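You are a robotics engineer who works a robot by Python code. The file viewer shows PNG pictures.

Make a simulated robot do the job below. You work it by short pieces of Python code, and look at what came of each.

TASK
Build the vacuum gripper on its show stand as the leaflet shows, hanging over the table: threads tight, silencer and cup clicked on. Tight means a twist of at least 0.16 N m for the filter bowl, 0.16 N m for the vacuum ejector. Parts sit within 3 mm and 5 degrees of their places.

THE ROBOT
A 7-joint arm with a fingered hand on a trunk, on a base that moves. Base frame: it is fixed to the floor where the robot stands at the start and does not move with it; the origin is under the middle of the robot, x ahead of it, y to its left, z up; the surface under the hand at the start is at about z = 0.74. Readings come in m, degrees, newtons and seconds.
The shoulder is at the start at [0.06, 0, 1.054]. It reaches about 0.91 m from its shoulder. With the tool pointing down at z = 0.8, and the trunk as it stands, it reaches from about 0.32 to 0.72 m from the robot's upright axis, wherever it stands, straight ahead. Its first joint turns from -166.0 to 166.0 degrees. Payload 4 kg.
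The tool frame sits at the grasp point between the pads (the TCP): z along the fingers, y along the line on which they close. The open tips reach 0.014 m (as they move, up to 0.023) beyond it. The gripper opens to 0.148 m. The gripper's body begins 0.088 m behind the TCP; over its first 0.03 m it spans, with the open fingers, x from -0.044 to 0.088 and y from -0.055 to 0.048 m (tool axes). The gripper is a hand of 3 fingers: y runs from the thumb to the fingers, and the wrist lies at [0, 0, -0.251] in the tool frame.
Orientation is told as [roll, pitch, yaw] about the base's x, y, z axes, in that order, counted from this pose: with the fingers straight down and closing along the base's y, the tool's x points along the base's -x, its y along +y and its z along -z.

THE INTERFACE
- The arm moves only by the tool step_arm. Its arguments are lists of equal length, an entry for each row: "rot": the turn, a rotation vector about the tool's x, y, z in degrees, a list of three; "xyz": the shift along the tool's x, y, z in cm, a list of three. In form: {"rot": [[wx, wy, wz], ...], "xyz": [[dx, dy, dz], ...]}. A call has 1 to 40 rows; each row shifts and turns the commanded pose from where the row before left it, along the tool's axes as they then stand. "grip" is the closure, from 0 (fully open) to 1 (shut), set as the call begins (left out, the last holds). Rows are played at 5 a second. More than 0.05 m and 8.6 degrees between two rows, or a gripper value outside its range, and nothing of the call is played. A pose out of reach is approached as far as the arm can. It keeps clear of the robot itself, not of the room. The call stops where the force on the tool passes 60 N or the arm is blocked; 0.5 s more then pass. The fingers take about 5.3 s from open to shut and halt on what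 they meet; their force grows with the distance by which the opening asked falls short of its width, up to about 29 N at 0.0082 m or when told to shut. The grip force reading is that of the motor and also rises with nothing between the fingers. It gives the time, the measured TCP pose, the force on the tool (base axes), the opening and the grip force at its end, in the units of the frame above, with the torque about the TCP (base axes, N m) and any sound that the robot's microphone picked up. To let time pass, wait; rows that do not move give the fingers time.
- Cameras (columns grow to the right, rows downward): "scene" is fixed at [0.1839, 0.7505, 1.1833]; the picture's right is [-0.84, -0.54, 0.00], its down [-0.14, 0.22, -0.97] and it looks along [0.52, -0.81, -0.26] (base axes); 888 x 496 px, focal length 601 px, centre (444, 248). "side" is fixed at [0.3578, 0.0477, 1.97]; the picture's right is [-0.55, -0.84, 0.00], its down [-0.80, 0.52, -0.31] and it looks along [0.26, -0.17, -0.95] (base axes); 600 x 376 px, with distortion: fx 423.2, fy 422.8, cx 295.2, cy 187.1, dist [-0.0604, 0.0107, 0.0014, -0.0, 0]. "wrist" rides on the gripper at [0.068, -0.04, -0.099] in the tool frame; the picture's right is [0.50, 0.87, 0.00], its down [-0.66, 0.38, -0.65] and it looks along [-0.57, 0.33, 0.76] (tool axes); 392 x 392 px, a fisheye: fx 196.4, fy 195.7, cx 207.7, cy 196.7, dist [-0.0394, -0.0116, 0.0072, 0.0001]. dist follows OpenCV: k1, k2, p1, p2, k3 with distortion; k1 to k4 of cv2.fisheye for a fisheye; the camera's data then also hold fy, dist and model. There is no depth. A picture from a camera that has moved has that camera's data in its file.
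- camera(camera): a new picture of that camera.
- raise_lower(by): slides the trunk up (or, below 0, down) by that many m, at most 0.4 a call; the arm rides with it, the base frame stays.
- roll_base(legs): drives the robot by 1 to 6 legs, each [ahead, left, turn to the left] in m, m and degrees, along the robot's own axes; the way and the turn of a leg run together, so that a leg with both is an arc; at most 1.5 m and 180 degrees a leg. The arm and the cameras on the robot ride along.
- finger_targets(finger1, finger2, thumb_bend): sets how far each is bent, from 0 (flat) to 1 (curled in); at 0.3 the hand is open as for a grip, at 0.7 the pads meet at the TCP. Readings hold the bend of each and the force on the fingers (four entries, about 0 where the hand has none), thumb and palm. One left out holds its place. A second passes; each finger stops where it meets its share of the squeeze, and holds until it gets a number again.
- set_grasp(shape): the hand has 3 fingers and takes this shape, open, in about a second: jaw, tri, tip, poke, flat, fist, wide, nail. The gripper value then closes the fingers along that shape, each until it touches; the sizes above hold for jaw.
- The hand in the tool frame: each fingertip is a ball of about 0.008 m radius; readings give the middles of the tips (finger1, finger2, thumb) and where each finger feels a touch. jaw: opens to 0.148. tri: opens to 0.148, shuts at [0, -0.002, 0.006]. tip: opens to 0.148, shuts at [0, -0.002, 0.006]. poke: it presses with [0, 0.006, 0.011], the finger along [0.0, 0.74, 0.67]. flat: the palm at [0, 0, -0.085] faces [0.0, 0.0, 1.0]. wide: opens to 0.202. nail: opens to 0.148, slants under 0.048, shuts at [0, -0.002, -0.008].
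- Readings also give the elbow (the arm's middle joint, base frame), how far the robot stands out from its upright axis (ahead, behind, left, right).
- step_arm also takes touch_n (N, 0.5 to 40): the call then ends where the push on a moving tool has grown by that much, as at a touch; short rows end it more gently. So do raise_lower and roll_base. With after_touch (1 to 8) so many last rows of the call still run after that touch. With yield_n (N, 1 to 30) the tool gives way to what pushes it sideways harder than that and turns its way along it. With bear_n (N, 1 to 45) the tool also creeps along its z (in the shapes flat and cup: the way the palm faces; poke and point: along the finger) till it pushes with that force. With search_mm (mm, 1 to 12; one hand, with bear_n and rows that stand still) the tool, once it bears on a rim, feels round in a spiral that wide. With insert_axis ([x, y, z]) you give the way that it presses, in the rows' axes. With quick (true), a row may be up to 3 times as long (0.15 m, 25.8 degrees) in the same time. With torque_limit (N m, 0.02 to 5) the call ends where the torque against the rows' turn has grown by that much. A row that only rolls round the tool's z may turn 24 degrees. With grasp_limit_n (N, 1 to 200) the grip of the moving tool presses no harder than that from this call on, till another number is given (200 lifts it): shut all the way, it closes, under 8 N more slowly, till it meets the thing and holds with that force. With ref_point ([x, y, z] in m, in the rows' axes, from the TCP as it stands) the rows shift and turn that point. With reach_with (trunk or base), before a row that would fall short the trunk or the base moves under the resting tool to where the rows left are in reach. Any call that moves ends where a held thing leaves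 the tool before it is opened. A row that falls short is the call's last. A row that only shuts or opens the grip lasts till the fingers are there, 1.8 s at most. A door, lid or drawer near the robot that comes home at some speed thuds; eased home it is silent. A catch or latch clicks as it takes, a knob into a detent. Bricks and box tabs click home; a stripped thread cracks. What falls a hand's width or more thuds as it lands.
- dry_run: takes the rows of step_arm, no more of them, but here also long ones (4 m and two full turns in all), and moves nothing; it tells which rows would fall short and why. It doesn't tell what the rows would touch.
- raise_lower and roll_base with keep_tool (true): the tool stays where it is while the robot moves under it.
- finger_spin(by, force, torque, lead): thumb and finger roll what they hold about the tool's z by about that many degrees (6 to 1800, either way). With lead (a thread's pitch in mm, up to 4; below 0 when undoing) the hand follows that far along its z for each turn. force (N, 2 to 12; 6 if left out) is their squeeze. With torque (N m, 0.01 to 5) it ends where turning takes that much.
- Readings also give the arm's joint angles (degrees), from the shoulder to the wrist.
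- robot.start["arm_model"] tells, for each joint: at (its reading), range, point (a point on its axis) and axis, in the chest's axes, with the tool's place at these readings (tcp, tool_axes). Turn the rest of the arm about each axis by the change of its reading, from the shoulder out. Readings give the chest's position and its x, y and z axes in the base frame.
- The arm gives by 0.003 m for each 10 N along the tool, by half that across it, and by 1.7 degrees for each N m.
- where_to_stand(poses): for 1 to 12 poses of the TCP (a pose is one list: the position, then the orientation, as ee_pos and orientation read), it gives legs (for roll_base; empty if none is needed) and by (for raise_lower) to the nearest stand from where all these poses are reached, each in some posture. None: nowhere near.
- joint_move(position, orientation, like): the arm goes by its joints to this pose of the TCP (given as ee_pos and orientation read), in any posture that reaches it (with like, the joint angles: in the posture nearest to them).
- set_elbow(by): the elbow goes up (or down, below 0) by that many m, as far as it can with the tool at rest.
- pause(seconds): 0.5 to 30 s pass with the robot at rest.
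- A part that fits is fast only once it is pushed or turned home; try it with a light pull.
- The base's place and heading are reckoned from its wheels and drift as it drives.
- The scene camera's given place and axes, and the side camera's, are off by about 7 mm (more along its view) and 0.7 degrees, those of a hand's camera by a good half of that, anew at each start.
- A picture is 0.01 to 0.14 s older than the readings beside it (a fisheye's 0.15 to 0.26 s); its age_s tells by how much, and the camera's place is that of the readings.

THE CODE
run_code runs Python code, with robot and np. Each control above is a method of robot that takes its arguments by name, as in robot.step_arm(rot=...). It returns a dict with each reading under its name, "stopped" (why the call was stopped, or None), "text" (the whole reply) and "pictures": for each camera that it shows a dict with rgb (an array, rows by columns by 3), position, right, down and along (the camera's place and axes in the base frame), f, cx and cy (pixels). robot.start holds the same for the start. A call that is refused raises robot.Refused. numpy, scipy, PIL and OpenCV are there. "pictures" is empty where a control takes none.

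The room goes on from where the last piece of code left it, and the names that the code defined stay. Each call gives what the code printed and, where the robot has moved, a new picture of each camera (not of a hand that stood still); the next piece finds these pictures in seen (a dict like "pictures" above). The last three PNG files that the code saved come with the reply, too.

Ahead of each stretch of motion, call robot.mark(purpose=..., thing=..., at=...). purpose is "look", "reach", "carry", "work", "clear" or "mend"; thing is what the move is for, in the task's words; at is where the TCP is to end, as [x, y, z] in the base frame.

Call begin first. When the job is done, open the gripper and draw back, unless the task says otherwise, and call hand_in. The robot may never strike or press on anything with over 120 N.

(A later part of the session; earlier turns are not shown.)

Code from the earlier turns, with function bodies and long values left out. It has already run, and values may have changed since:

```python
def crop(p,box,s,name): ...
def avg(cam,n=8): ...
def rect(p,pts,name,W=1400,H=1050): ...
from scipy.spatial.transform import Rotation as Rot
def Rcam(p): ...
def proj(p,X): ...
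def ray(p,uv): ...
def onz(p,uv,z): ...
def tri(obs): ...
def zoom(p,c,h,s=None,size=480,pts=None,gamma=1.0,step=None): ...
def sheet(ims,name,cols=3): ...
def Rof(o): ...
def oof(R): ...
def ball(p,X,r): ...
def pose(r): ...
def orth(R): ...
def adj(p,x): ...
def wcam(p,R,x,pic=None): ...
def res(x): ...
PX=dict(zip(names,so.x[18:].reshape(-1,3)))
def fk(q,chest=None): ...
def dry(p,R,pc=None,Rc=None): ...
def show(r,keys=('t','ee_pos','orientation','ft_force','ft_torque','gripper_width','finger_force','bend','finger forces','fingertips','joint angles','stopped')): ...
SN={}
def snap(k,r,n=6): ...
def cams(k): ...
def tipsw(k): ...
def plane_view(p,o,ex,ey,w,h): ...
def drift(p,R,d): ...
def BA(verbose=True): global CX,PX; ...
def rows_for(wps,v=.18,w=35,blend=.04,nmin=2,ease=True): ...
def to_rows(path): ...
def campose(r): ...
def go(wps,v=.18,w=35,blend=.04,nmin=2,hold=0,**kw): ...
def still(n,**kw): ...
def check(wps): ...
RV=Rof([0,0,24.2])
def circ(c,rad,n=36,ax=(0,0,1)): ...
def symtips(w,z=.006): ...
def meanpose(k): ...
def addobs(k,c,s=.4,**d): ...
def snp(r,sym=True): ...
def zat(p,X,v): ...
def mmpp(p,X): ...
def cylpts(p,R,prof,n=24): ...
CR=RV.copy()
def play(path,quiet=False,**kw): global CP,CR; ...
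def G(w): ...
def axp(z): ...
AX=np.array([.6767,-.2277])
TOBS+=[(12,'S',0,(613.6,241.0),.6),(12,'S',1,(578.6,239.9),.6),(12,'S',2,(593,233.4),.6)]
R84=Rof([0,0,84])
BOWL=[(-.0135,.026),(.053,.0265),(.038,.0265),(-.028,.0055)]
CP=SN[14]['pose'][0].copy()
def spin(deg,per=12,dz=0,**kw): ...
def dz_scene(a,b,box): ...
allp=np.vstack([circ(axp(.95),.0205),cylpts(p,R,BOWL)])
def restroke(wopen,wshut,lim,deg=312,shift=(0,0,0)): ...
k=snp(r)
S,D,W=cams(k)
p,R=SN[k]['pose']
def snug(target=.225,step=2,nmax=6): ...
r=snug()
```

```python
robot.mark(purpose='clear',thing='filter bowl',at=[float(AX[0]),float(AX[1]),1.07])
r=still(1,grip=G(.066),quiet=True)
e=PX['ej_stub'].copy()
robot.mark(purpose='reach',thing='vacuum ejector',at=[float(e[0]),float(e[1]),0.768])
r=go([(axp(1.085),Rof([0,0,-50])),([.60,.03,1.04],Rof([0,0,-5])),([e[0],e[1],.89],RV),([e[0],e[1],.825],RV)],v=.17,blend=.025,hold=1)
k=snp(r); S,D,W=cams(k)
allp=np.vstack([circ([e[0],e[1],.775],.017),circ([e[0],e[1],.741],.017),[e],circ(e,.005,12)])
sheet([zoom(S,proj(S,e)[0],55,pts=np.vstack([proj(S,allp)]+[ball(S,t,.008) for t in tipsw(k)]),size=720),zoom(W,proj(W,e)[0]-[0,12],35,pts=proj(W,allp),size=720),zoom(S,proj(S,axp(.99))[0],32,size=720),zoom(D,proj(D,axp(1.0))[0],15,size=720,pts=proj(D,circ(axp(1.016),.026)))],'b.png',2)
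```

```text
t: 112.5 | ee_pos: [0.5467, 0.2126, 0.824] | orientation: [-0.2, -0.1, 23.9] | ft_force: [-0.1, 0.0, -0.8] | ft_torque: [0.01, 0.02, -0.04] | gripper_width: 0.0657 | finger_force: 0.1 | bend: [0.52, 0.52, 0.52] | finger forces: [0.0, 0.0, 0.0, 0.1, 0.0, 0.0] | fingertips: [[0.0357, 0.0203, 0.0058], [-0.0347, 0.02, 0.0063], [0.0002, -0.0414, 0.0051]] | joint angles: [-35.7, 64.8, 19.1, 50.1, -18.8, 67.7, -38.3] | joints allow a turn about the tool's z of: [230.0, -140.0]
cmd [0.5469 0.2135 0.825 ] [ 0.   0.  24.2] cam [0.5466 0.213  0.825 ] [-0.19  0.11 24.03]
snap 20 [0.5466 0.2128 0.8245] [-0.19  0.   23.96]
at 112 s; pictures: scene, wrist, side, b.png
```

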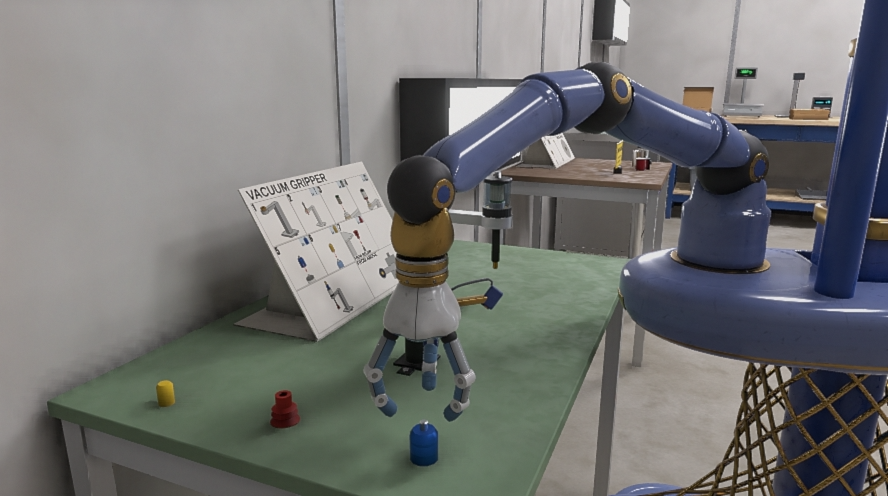

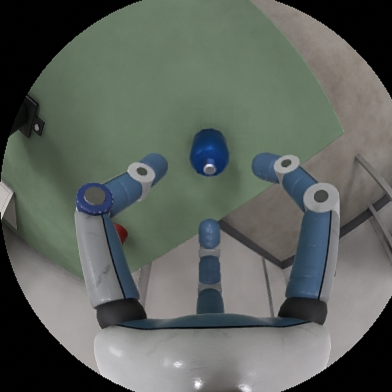

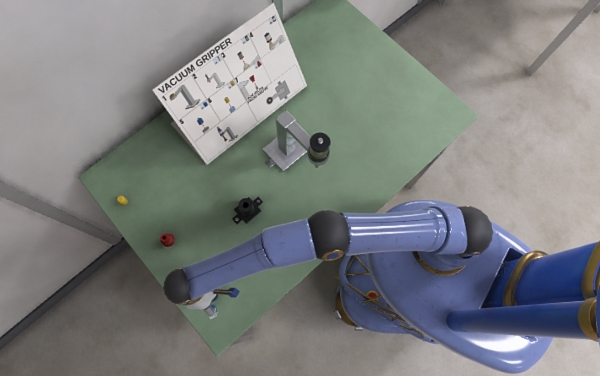

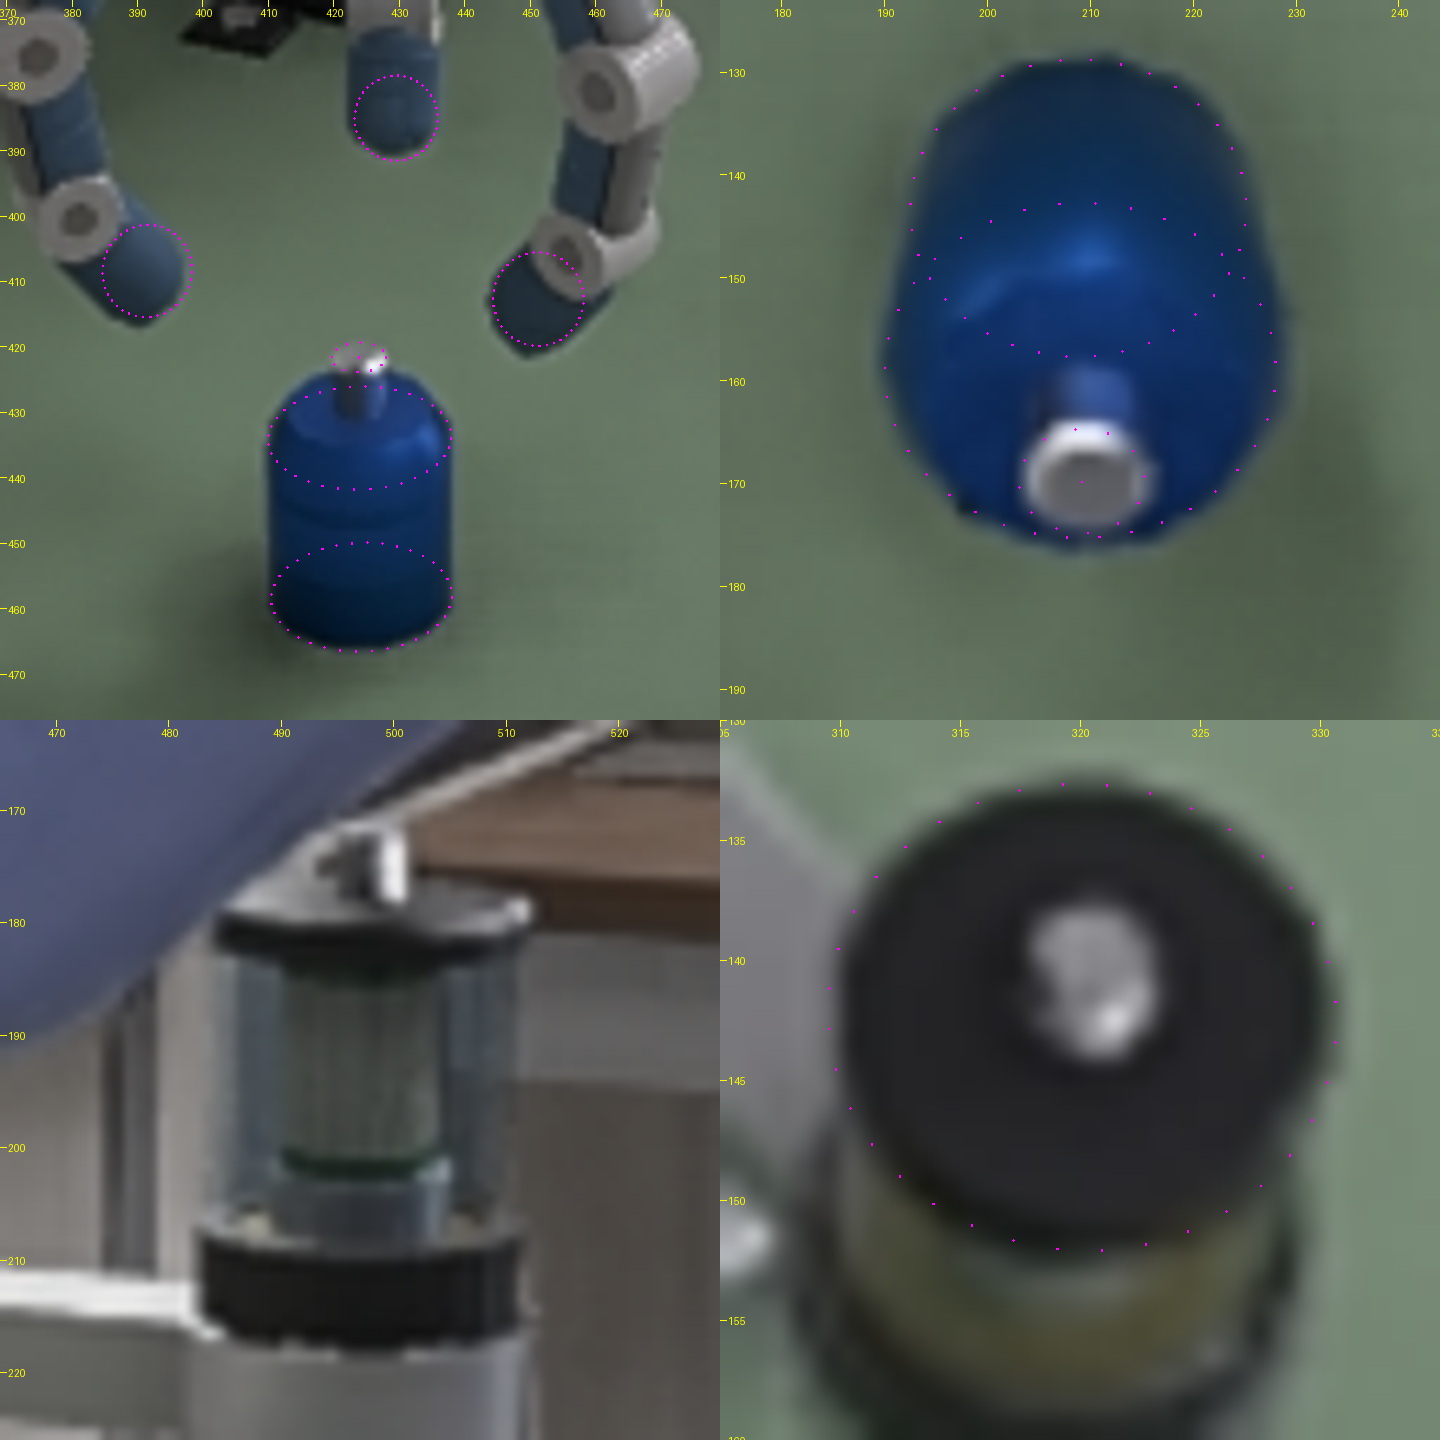

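```python
addobs(20,'W',ej_stub=(209.7,170.3))
TOBS+=[(20,'S',0,(450.9,413.4),.7),(20,'S',1,(391,408.8),.7),(20,'S',2,(429,384.6),.7)]
CP=SN[20]['pose'][0].copy(); e=onz(W,(209.7,170.3),.7917); print(e)
r=go([([e[0],e[1],.81],RV),([e[0],e[1],.768],RV)],grip=G(.044),v=.06,blend=.01,hold=1)
r=still(1,grip=G(.029),grasp_limit_n=7.5)
k=snp(r); S,D,W=cams(k); p,R=SN[k]['pose']
sheet([zoom(S,proj(S,e)[0]+[0,10],45,pts=proj(S,allp),size=720),zoom(W,(208,190),50,pts=proj(W,allp),size=720)],'b.png',2)
```

```text
[0.54681104 0.21407093 0.7917    ]
t: 114.1 | ee_pos: [0.5477, 0.2146, 0.7657] | orientation: [-0.2, -0.1, 23.9] | ft_force: [0.0, 0.6, 0.2] | ft_torque: [-0.02, -0.01, 0.0] | gripper_width: 0.0439 | finger_force: 0.1 | bend: [0.58, 0.58, 0.58] | finger forces: [0.0, 0.1, 0.1, 0.1, 0.0, 0.0] | fingertips: [[0.0262, 0.0151, 0.0059], [-0.0243, 0.0156, 0.005], [-0.0008, -0.0299, 0.006]] | joint angles: [-36.2, 70.6, 18.2, 48.7, -19.5, 63.2, -38.2] | joints allow a turn about the tool's z of: [230.0, -140.0]
cmd [0.5468 0.2141 0.768 ] [ 0.   0.  24.2] cam [0.5474 0.2138 0.768 ] [-0.19 -0.   23.99]
t: 115.2 | ee_pos: [0.5478, 0.2145, 0.7656] | orientation: [-0.2, -0.1, 23.9] | ft_force: [0.2, 0.6, -0.6] | mean force: [-0.03, 0.13, 0.27] | ft_torque: [0.03, 0.0, 0.0] | gripper_width: 0.0363 | finger_force: 5.1 | bend: [0.61, 0.62, 0.6] | finger forces: [3.1, 2.1, 0.0, 0.0, 2.7, 0.1] | fingertips: [[0.021, 0.0122, 0.005], [-0.0206, 0.0117, 0.0043], [-0.001, -0.0245, 0.0057]] | touch: [[0.0161, 0.0083, 0.0057], [-0.0139, 0.0068, 0.006], [0.0018, -0.019, 0.0047]] | joint angles: [-36.2, 70.5, 18.2, 48.8, -19.5, 63.1, -38.2] | joints allow a turn about the tool's z of: [230.0, -140.0]
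cmd [0.5468 0.2141 0.768 ] [ 0.   0.  24.2] cam [0.5474 0.2137 0.7679] [-0.17 -0.02 23.98]
snap 21 [0.5476 0.2141 0.7668] [-0.18 -0.06 23.94]
at 115 s; pictures: scene, wrist, side, b.png
```

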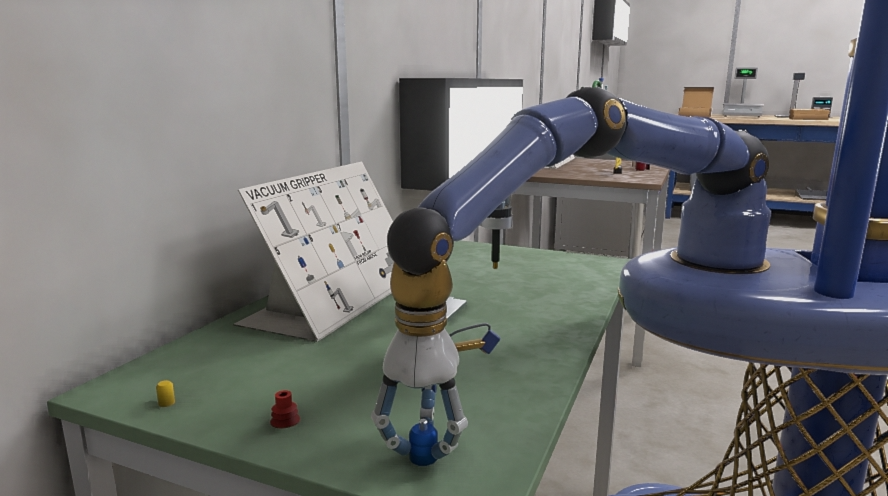

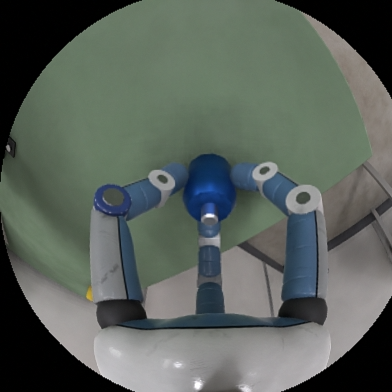

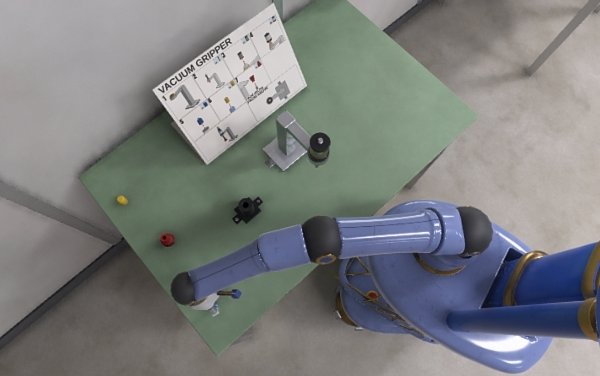

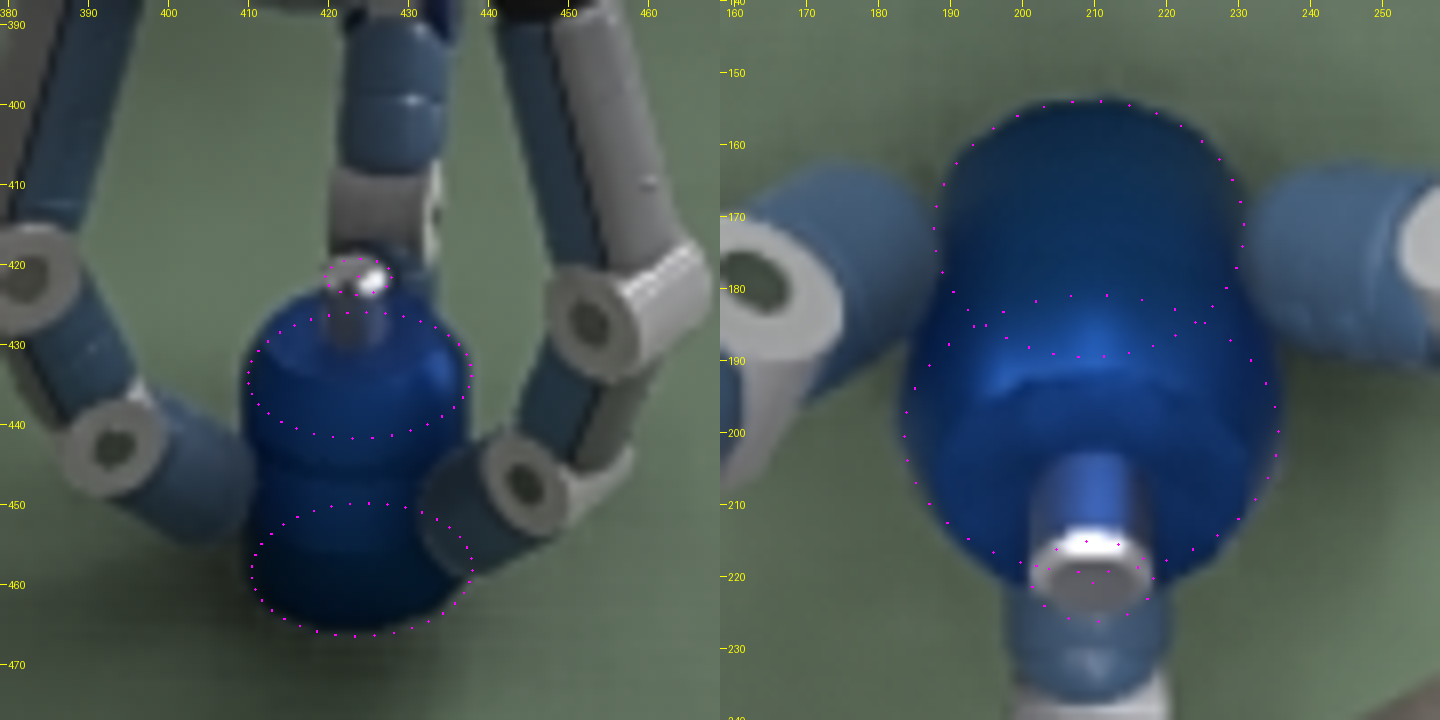

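```python
r=still(2,grasp_limit_n=10,quiet=True); print(r['finger forces'],r['gripper_width'])
CP=SN[21]['pose'][0].copy()
robot.mark(purpose='carry',thing='vacuum ejector',at=[float(AX[0]),float(AX[1]),1.047])
if r['gripper_width']>.032:
    r=go([([CP[0],CP[1]-.005,.87],Rof([0,0,30])),([.635,-.09,1.09],Rof([0,0,68])),(axp(1.095),R84),(axp(1.066),R84)],v=.16,blend=.025,hold=1)
k=snp(r); S,D,W=cams(k); p,R=SN[k]['pose']
EJ=[(-.025,.005),(-.008,.0172),(.026,.017)]
allp=np.vstack([circ(axp(1.016),.026),circ(axp(1.03),.006,12),cylpts(p,R,EJ)])
sheet([zoom(S,proj(S,axp(1.05))[0],30,pts=proj(S,allp),size=720),zoom(W,(208,175),60,pts=proj(W,allp),size=720,gamma=.7)],'b.png',3)
```

```text
[4.9, 3.9, 0.0, 0.0, 4.7, 0.0] 0.035
t: 121.1 | ee_pos: [0.6745, -0.2273, 1.0662] | orientation: [0.1, 0.3, 83.6] | ft_force: [-0.3, -0.5, 0.2] | ft_torque: [-0.02, 0.0, 0.03] | gripper_width: 0.0349 | finger_force: 9.7 | bend: [0.62, 0.63, 0.6] | finger forces: [8.2, 5.7, 0.0, 0.1, 8.9, 0.0] | fingertips: [[0.0207, 0.012, 0.0044], [-0.0191, 0.0099, 0.0044], [0.0003, -0.0243, 0.005]] | touch: [[0.0165, 0.0084, 0.0052], [-0.0149, 0.0068, 0.0047], [0.0012, -0.0187, 0.0049]] | joint angles: [25.1, 6.9, 24.1, 101.9, -3.2, 71.9, -149.6] | joints allow a turn about the tool's z of: [320.0, -20.0]
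cmd [ 0.6767 -0.2277  1.066 ] [ 0.  0. 84.] cam [ 0.6744 -0.2292  1.0677] [-0.04  0.35 83.59]
snap 22 [ 0.6745 -0.2282  1.0669] [ 0.03  0.33 83.59]
at 121 s; pictures: scene, wrist, side, b.png
```

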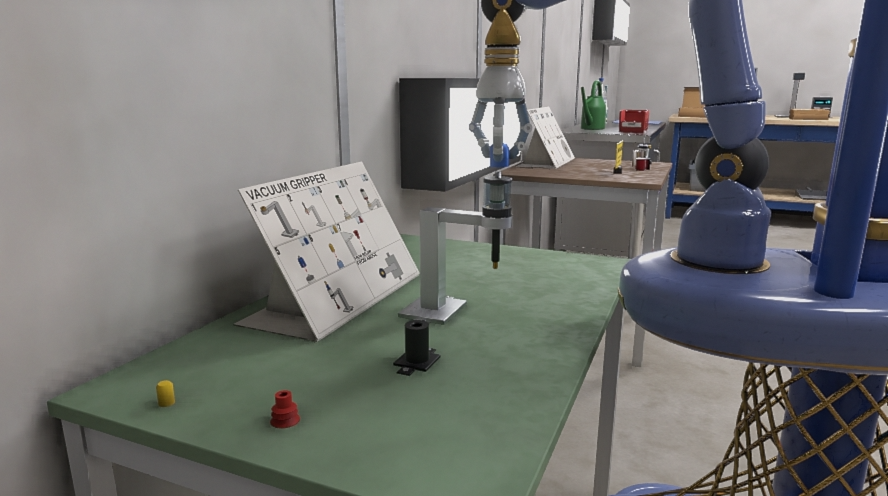

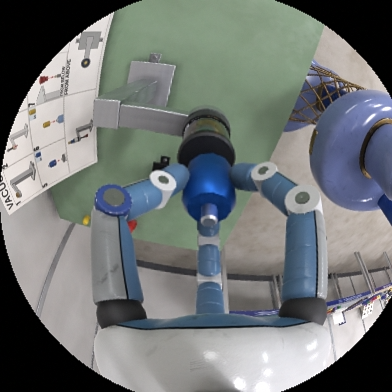

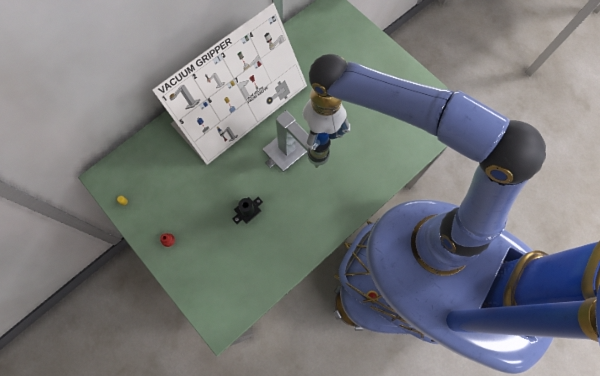

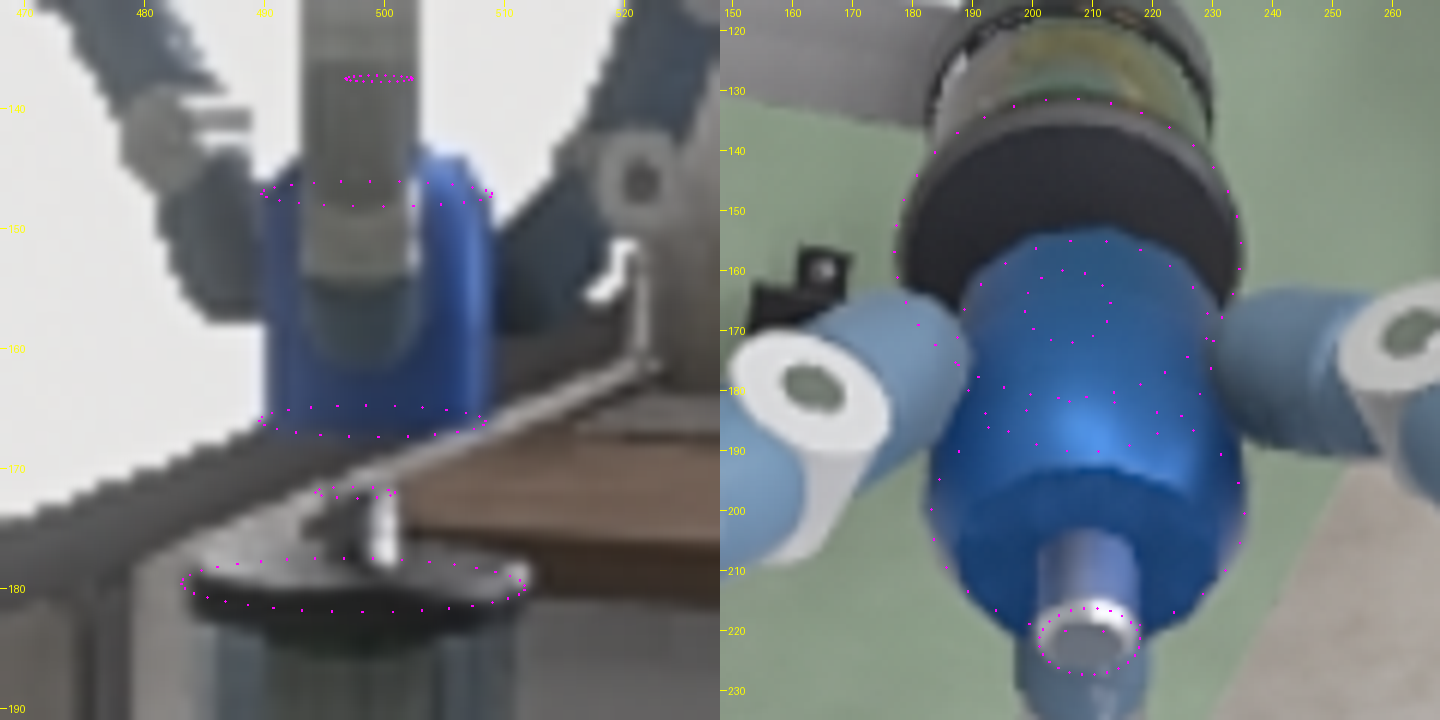

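```python
CP,CR=SN[22]['pose'][0].copy(),SN[22]['pose'][1].copy()
r=go([(axp(1.061),R84),(axp(1.042),R84)],v=.012,blend=.002,touch_n=4)
k=snp(r); S,D,W=cams(k); p,R=SN[k]['pose']
allp=np.vstack([circ(axp(1.016),.026),cylpts(p,R,EJ)])
sheet([zoom(S,proj(S,axp(1.04))[0],30,pts=proj(S,allp),size=720),zoom(W,(208,175),60,pts=proj(W,allp),size=720,gamma=.7)],'b.png',3)
```

```text
t: 123.8 | ee_pos: [0.6752, -0.2269, 1.0515] | orientation: [0.0, -0.4, 84.1] | ft_force: [-2.6, 0.7, 0.8] | ft_torque: [-0.03, 0.03, 0.03] | gripper_width: 0.0349 | finger_force: 10.2 | bend: [0.62, 0.63, 0.6] | finger forces: [9.5, 6.4, 0.1, 0.0, 8.1, 0.0] | fingertips: [[0.0207, 0.012, 0.0044], [-0.0185, 0.0109, 0.0053], [0.0003, -0.0243, 0.005]] | touch: [[0.0167, 0.0078, 0.0056], [-0.0136, 0.008, 0.005], [0.0009, -0.0182, 0.0052]] | joint angles: [25.2, 7.9, 24.0, 103.9, -3.0, 68.8, -150.3] | joints allow a turn about the tool's z of: [320.0, -20.0] | stopped in row 11: the force on the tool changed by as much as was asked; the commanded pose now lies on the row's line, as far along as the tool got
cmd [ 0.6758 -0.2272  1.0513] [ 0.01 -0.37 84.1 ] cam [ 0.6763 -0.2275  1.051 ] [ 0.02 -0.33 84.09]
snap 23 [ 0.6758 -0.2272  1.0513] [ 0.01 -0.37 84.1 ]
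at 124 s; pictures: scene, wrist, side, b.png
```

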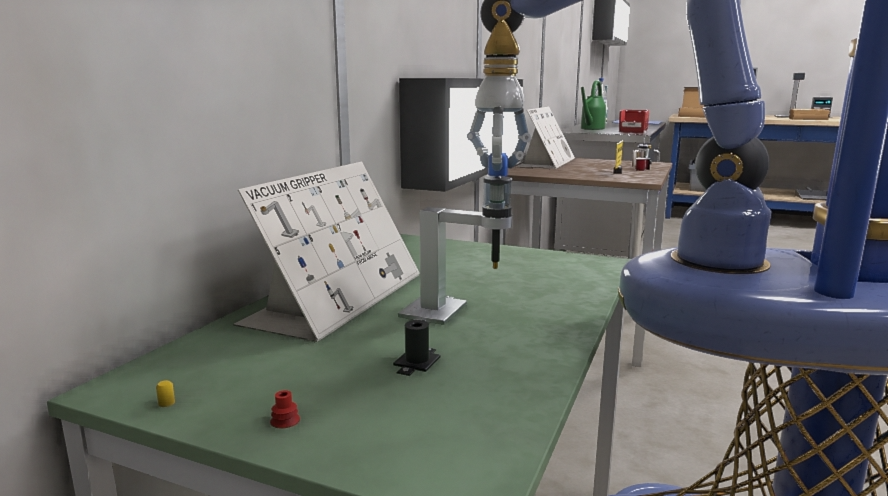

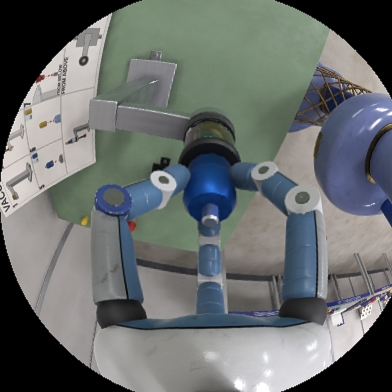

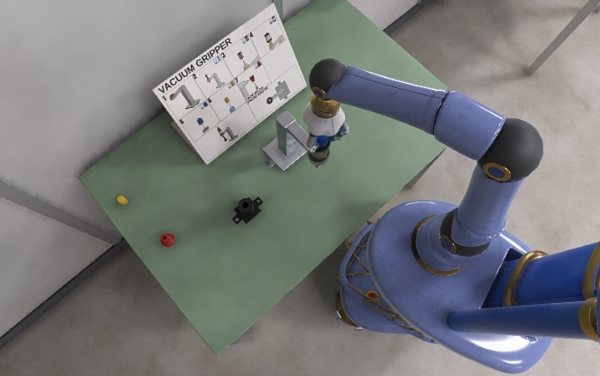

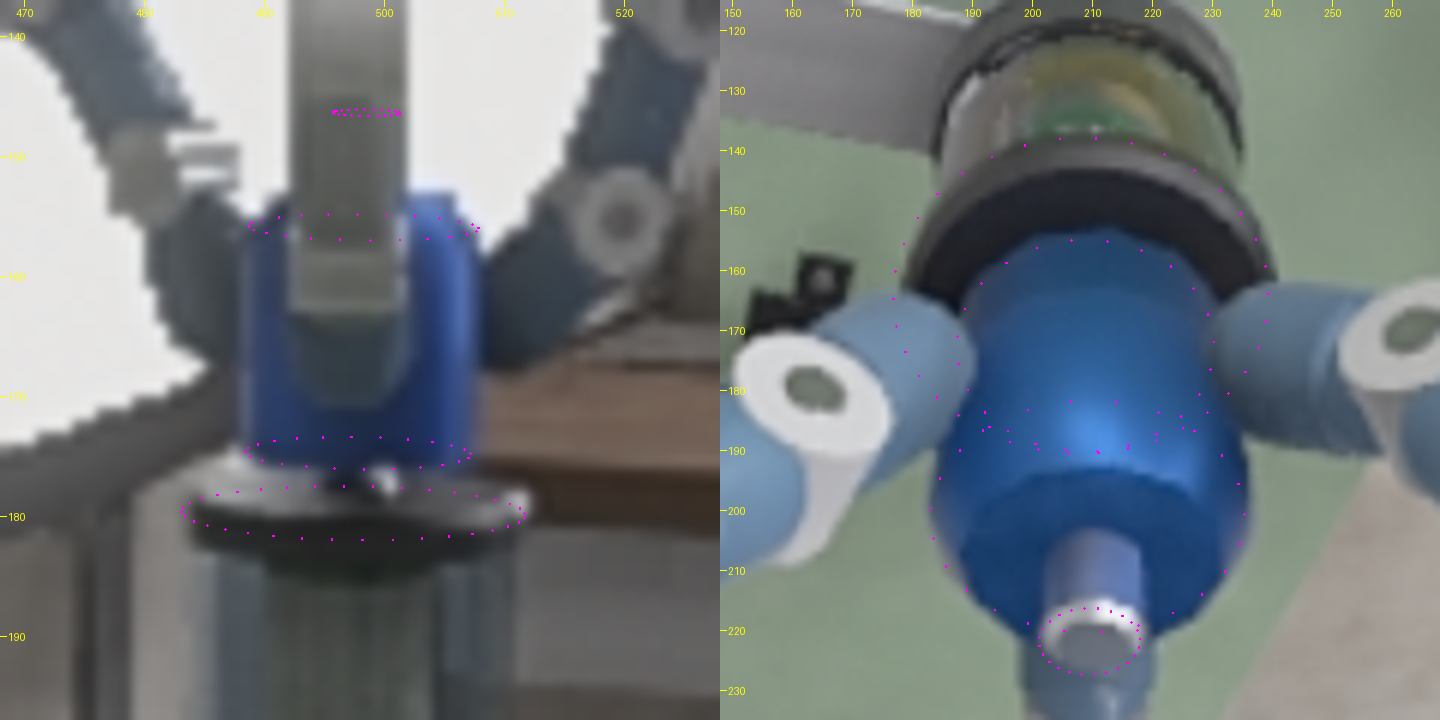

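```python
c=CP[:2]+[-.0006,.0001]
r=go([([c[0],c[1],CP[2]-.0005],R84),([c[0],c[1],1.042],R84)],v=.008,blend=.001,touch_n=4)
k=snp(r); S,D,W=cams(k); p,R=SN[k]['pose']
allp=np.vstack([circ(axp(1.016),.026),cylpts(p,R,EJ)])
sheet([zoom(S,proj(S,axp(1.04))[0],30,pts=proj(S,allp),size=720),zoom(W,(208,175),60,pts=proj(W,allp),size=720,gamma=.7)],'b.png',3)
```

```text
t: 125.1 | ee_pos: [0.6751, -0.2269, 1.0514] | orientation: [-0.2, 0.0, 84.4] | ft_force: [-3.6, 0.7, 1.0] | ft_torque: [0.04, 0.03, 0.0] | gripper_width: 0.0349 | finger_force: 10.0 | bend: [0.62, 0.63, 0.6] | finger forces: [9.6, 6.6, 0.0, 0.1, 8.3, 0.0] | fingertips: [[0.0207, 0.012, 0.0044], [-0.0185, 0.0109, 0.0053], [0.0003, -0.0243, 0.005]] | touch: [[0.0165, 0.0082, 0.0047], [-0.0134, 0.0073, 0.005], [0.001, -0.0195, 0.0057]] | joint angles: [24.9, 7.8, 24.0, 103.9, -3.5, 68.8, -150.0] | joints allow a turn about the tool's z of: [320.0, -20.0] | stopped in row 4: the force on the tool changed by as much as was asked; the commanded pose now lies on the row's line, as far along as the tool got
cmd [ 0.6757 -0.2271  1.0515] [-0.21 -0.01 84.28] cam [ 0.6763 -0.2273  1.0517] [-0.23 -0.02 84.17]
snap 24 [ 0.6757 -0.2271  1.0515] [-0.21 -0.01 84.28]
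at 125 s; pictures: scene, wrist, side, b.png
```

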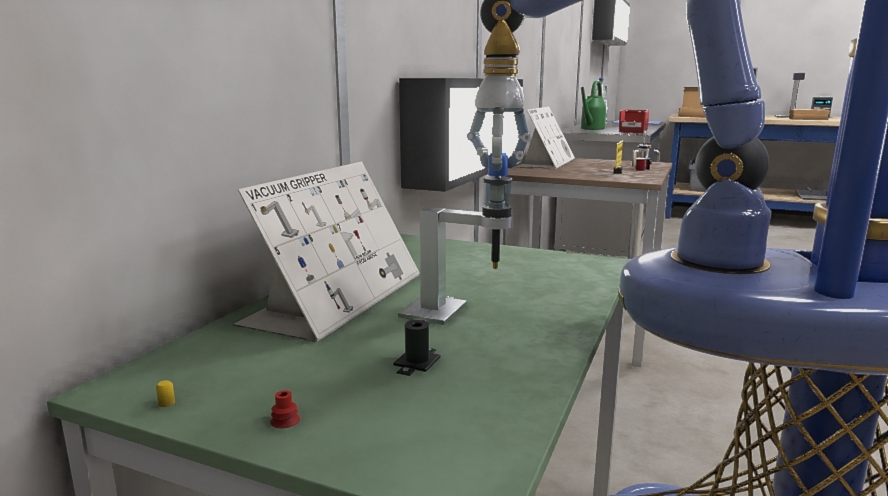

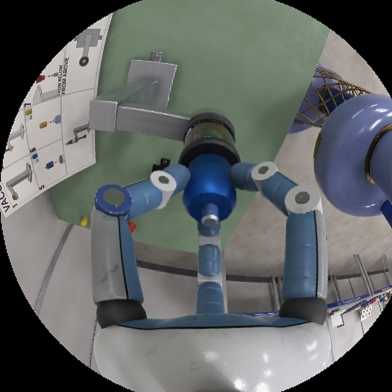

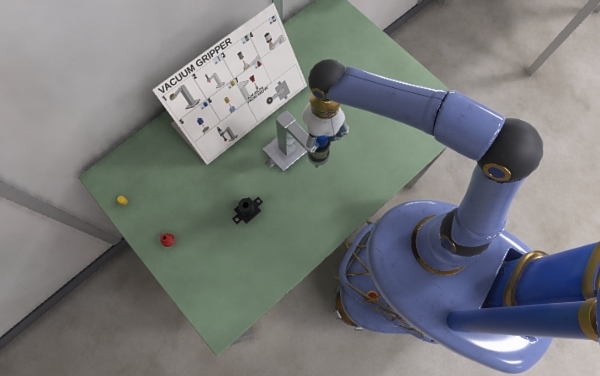

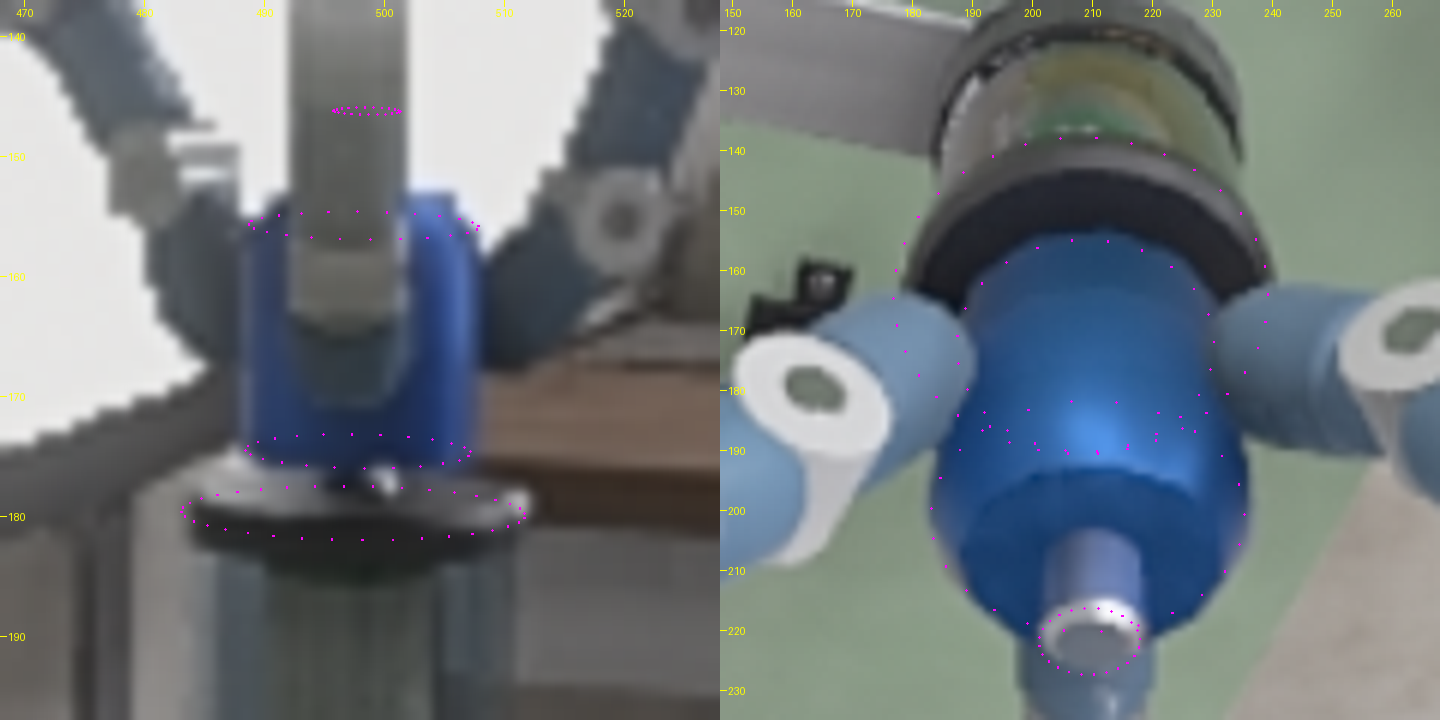

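```python
robot.mark(purpose='work',thing='vacuum ejector',at=[float(AX[0]),float(AX[1]),1.043])
def spin(deg,per=12,dz=0,shift=(0,0,0),**kw):
    n=max(1,int(round(abs(deg)/per)))
    return play([(CP+shift+CR[:,2]*dz*(i+1)/n,CR@Rot.from_rotvec([0,0,deg*(i+1)/n],degrees=True).as_matrix()) for i in range(n)],**kw)
r=spin(312,12,shift=np.array([-.0008,.0002,0]),bear_n=3,torque_limit=.14)
def look_ej():
    global k,S,D,W,p,R
    k=snp(r); S,D,W=cams(k); p,R=SN[k]['pose']
    allp=np.vstack([circ(axp(1.016),.026),cylpts(p,R,EJ)])
    sheet([zoom(S,proj(S,axp(1.04))[0],30,size=720),zoom(W,(208,175),60,pts=proj(W,allp),size=720,gamma=.7)],'b.png',3)
look_ej()
```

```text
t: 130.7 | ee_pos: [0.6759, -0.2275, 1.0483] | orientation: [0.2, 0.1, 131.9] | ft_force: [-1.7, -1.4, 1.1] | ft_torque: [-0.04, 0.01, 0.04] | gripper_width: 0.0357 | finger_force: 10.1 | bend: [0.62, 0.63, 0.6] | finger forces: [8.9, 6.5, 0.1, 0.0, 8.7, 0.0] | fingertips: [[0.0207, 0.012, 0.0044], [-0.0185, 0.0109, 0.0053], [0.0003, -0.0243, 0.005]] | touch: [[0.017, 0.0082, 0.0043], [-0.015, 0.0079, 0.0052], [0.0008, -0.0182, 0.005]] | joint angles: [1.6, 7.4, -1.7, 104.0, 0.1, 68.8, 159.0] | joints allow a turn about the tool's z of: [10.0, -330.0]
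cmd [ 0.6758 -0.2283  1.0493] [  0.18   0.12 131.85] cam [ 0.6757 -0.229   1.0504] [  0.16   0.13 131.8 ]
snap 25 [ 0.6758 -0.2283  1.0493] [  0.18   0.12 131.85]
at 131 s; pictures: scene, wrist, side, b.png
```

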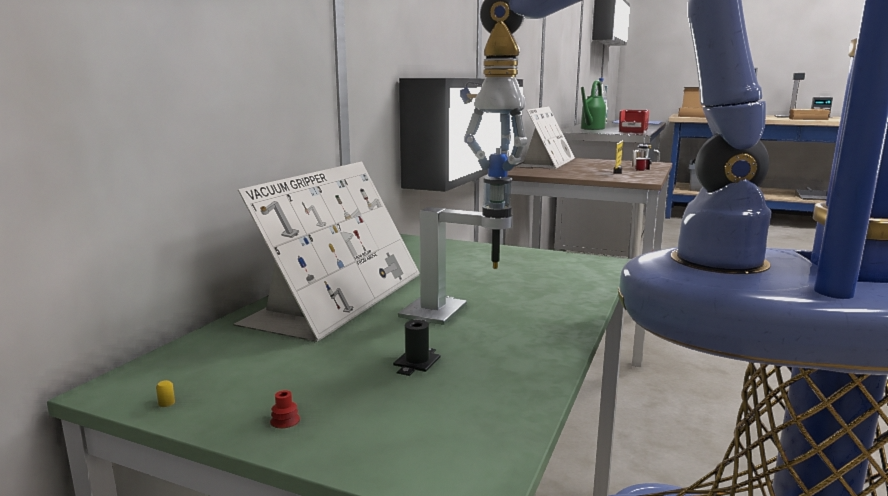

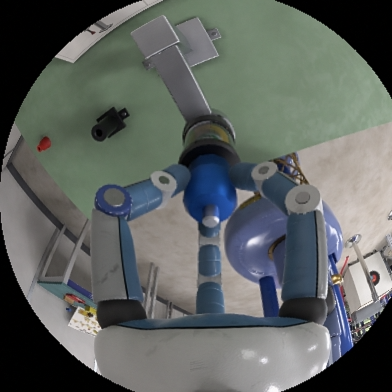

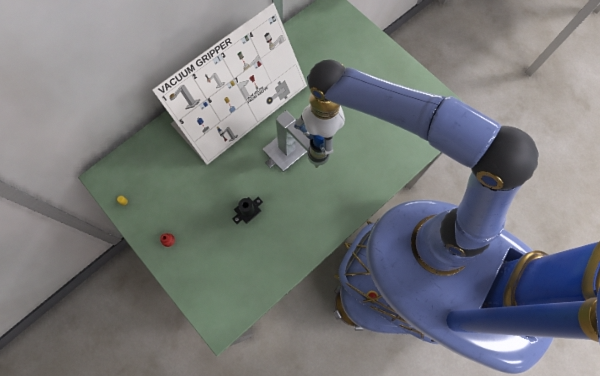

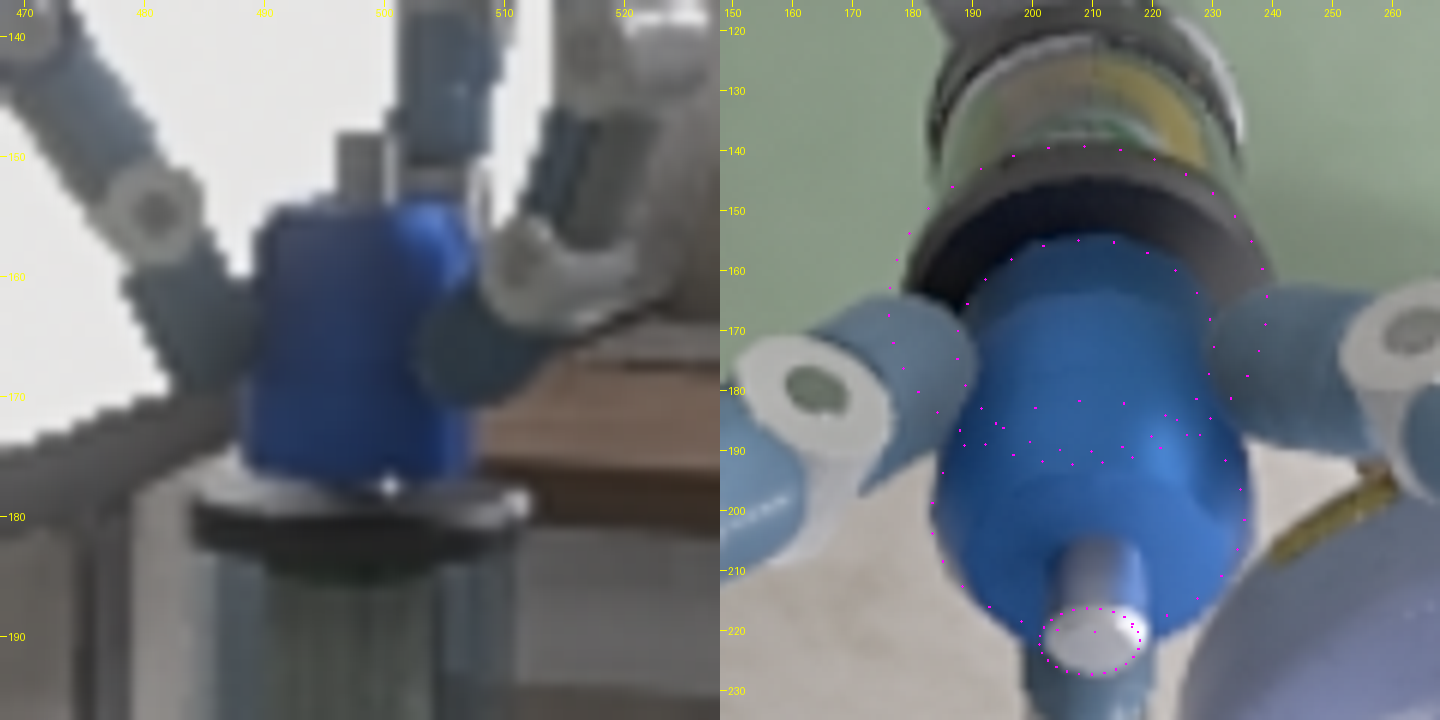

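```python
for i in range(2):
    sh=np.r_[np.clip((np.array([.6757,-.2278])-CP[:2])*.6,-.001,.001),.0008]
    r=restroke(.046,.029,10,shift=sh); show(r)
    r=spin(312,13 if i==0 else 12,bear_n=3,torque_limit=.14)
    if r['stopped']: break
look_ej()
```

```text
t: 136.9 | ee_pos: [0.6759, -0.2263, 1.0485] | orientation: [-0.2, -0.3, 84.2] | ft_force: [-0.3, -1.8, 0.1] | mean force: [-0.22, -0.41, 0.28] | ft_torque: [-0.07, -0.03, 0.03] | gripper_width: 0.0358 | finger_force: 7.0 | bend: [0.61, 0.62, 0.6] | finger forces: [4.8, 2.7, 0.0, 0.0, 4.2, 0.1] | fingertips: [[0.0208, 0.0129, 0.005], [-0.0203, 0.0112, 0.0049], [-0.0006, -0.0237, 0.0054]] | touch: [[0.0163, 0.0098, 0.0051], [-0.0148, 0.0063, 0.0048], [-0.0001, -0.0184, 0.0047]] | joint angles: [19.8, 7.5, 18.2, 104.3, -2.3, 68.2, -150.8] | joints allow a turn about the tool's z of: [320.0, -20.0]
t: 142.1 | ee_pos: [0.6759, -0.2265, 1.0455] | orientation: [-0.2, 0.1, 131.7] | ft_force: [-0.6, -3.8, 2.0] | ft_torque: [-0.04, 0.02, 0.01] | gripper_width: 0.0354 | finger_force: 10.3 | bend: [0.62, 0.63, 0.61] | finger forces: [8.9, 7.1, 0.0, 0.0, 7.0, 0.0] | fingertips: [[0.0211, 0.0121, 0.004], [-0.019, 0.0122, 0.0053], [0.0007, -0.023, 0.0056]] | touch: [[0.0157, 0.0104, 0.0052], [-0.0152, 0.0091, 0.0042], [-0.0013, -0.0185, 0.005]] | joint angles: [-2.7, 7.5, -6.3, 104.4, 0.7, 68.0, 158.5] | joints allow a turn about the tool's z of: [10.0, -330.0]
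cmd [ 0.6765 -0.2277  1.0461] [ -0.13   0.14 131.75] cam [ 0.677  -0.2289  1.0466] [ -0.05   0.18 131.8 ]
t: 148.2 | ee_pos: [0.6753, -0.2266, 1.0453] | orientation: [0.1, 0.0, 84.3] | ft_force: [0.6, -1.3, 0.3] | mean force: [0.33, -0.68, -0.15] | ft_torque: [-0.02, 0.01, 0.01] | gripper_width: 0.0345 | finger_force: 7.5 | bend: [0.61, 0.63, 0.61] | finger forces: [4.9, 3.3, 0.1, 0.0, 5.3, 0.0] | fingertips: [[0.022, 0.0126, 0.0051], [-0.0188, 0.0106, 0.0044], [-0.0003, -0.0238, 0.0061]] | touch: [[0.0157, 0.0105, 0.0047], [-0.0136, 0.0089, 0.004], [0.0006, -0.0188, 0.0057]] | joint angles: [16.5, 7.9, 14.7, 104.2, -2.0, 68.3, -151.2] | joints allow a turn about the tool's z of: [320.0, -20.0]
t: 153.8 | ee_pos: [0.6754, -0.226, 1.0439] | orientation: [0.0, -0.1, 132.1] | ft_force: [0.2, -1.2, 3.7] | ft_torque: [-0.03, 0.04, 0.01] | gripper_width: 0.0349 | finger_force: 9.5 | bend: [0.61, 0.63, 0.61] | finger forces: [8.6, 6.9, 0.0, 0.1, 8.2, 0.0] | fingertips: [[0.0213, 0.012, 0.0053], [-0.0187, 0.0116, 0.0036], [0.0, -0.0231, 0.0047]] | touch: [[0.0174, 0.0094, 0.0043], [-0.0137, 0.0098, 0.004], [-0.0005, -0.0169, 0.0051]] | joint angles: [-5.3, 7.8, -9.3, 104.6, 1.5, 67.8, 157.6] | joints allow a turn about the tool's z of: [10.0, -330.0]
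cmd [ 0.676  -0.2262  1.0433] [  0.01  -0.06 132.02] cam [ 0.6765 -0.2265  1.0427] [  0.02  -0.02 131.95]
snap 26 [ 0.676  -0.2262  1.0433] [  0.01  -0.06 132.02]
at 154 s; pictures: scene, wrist, side, b.png
```

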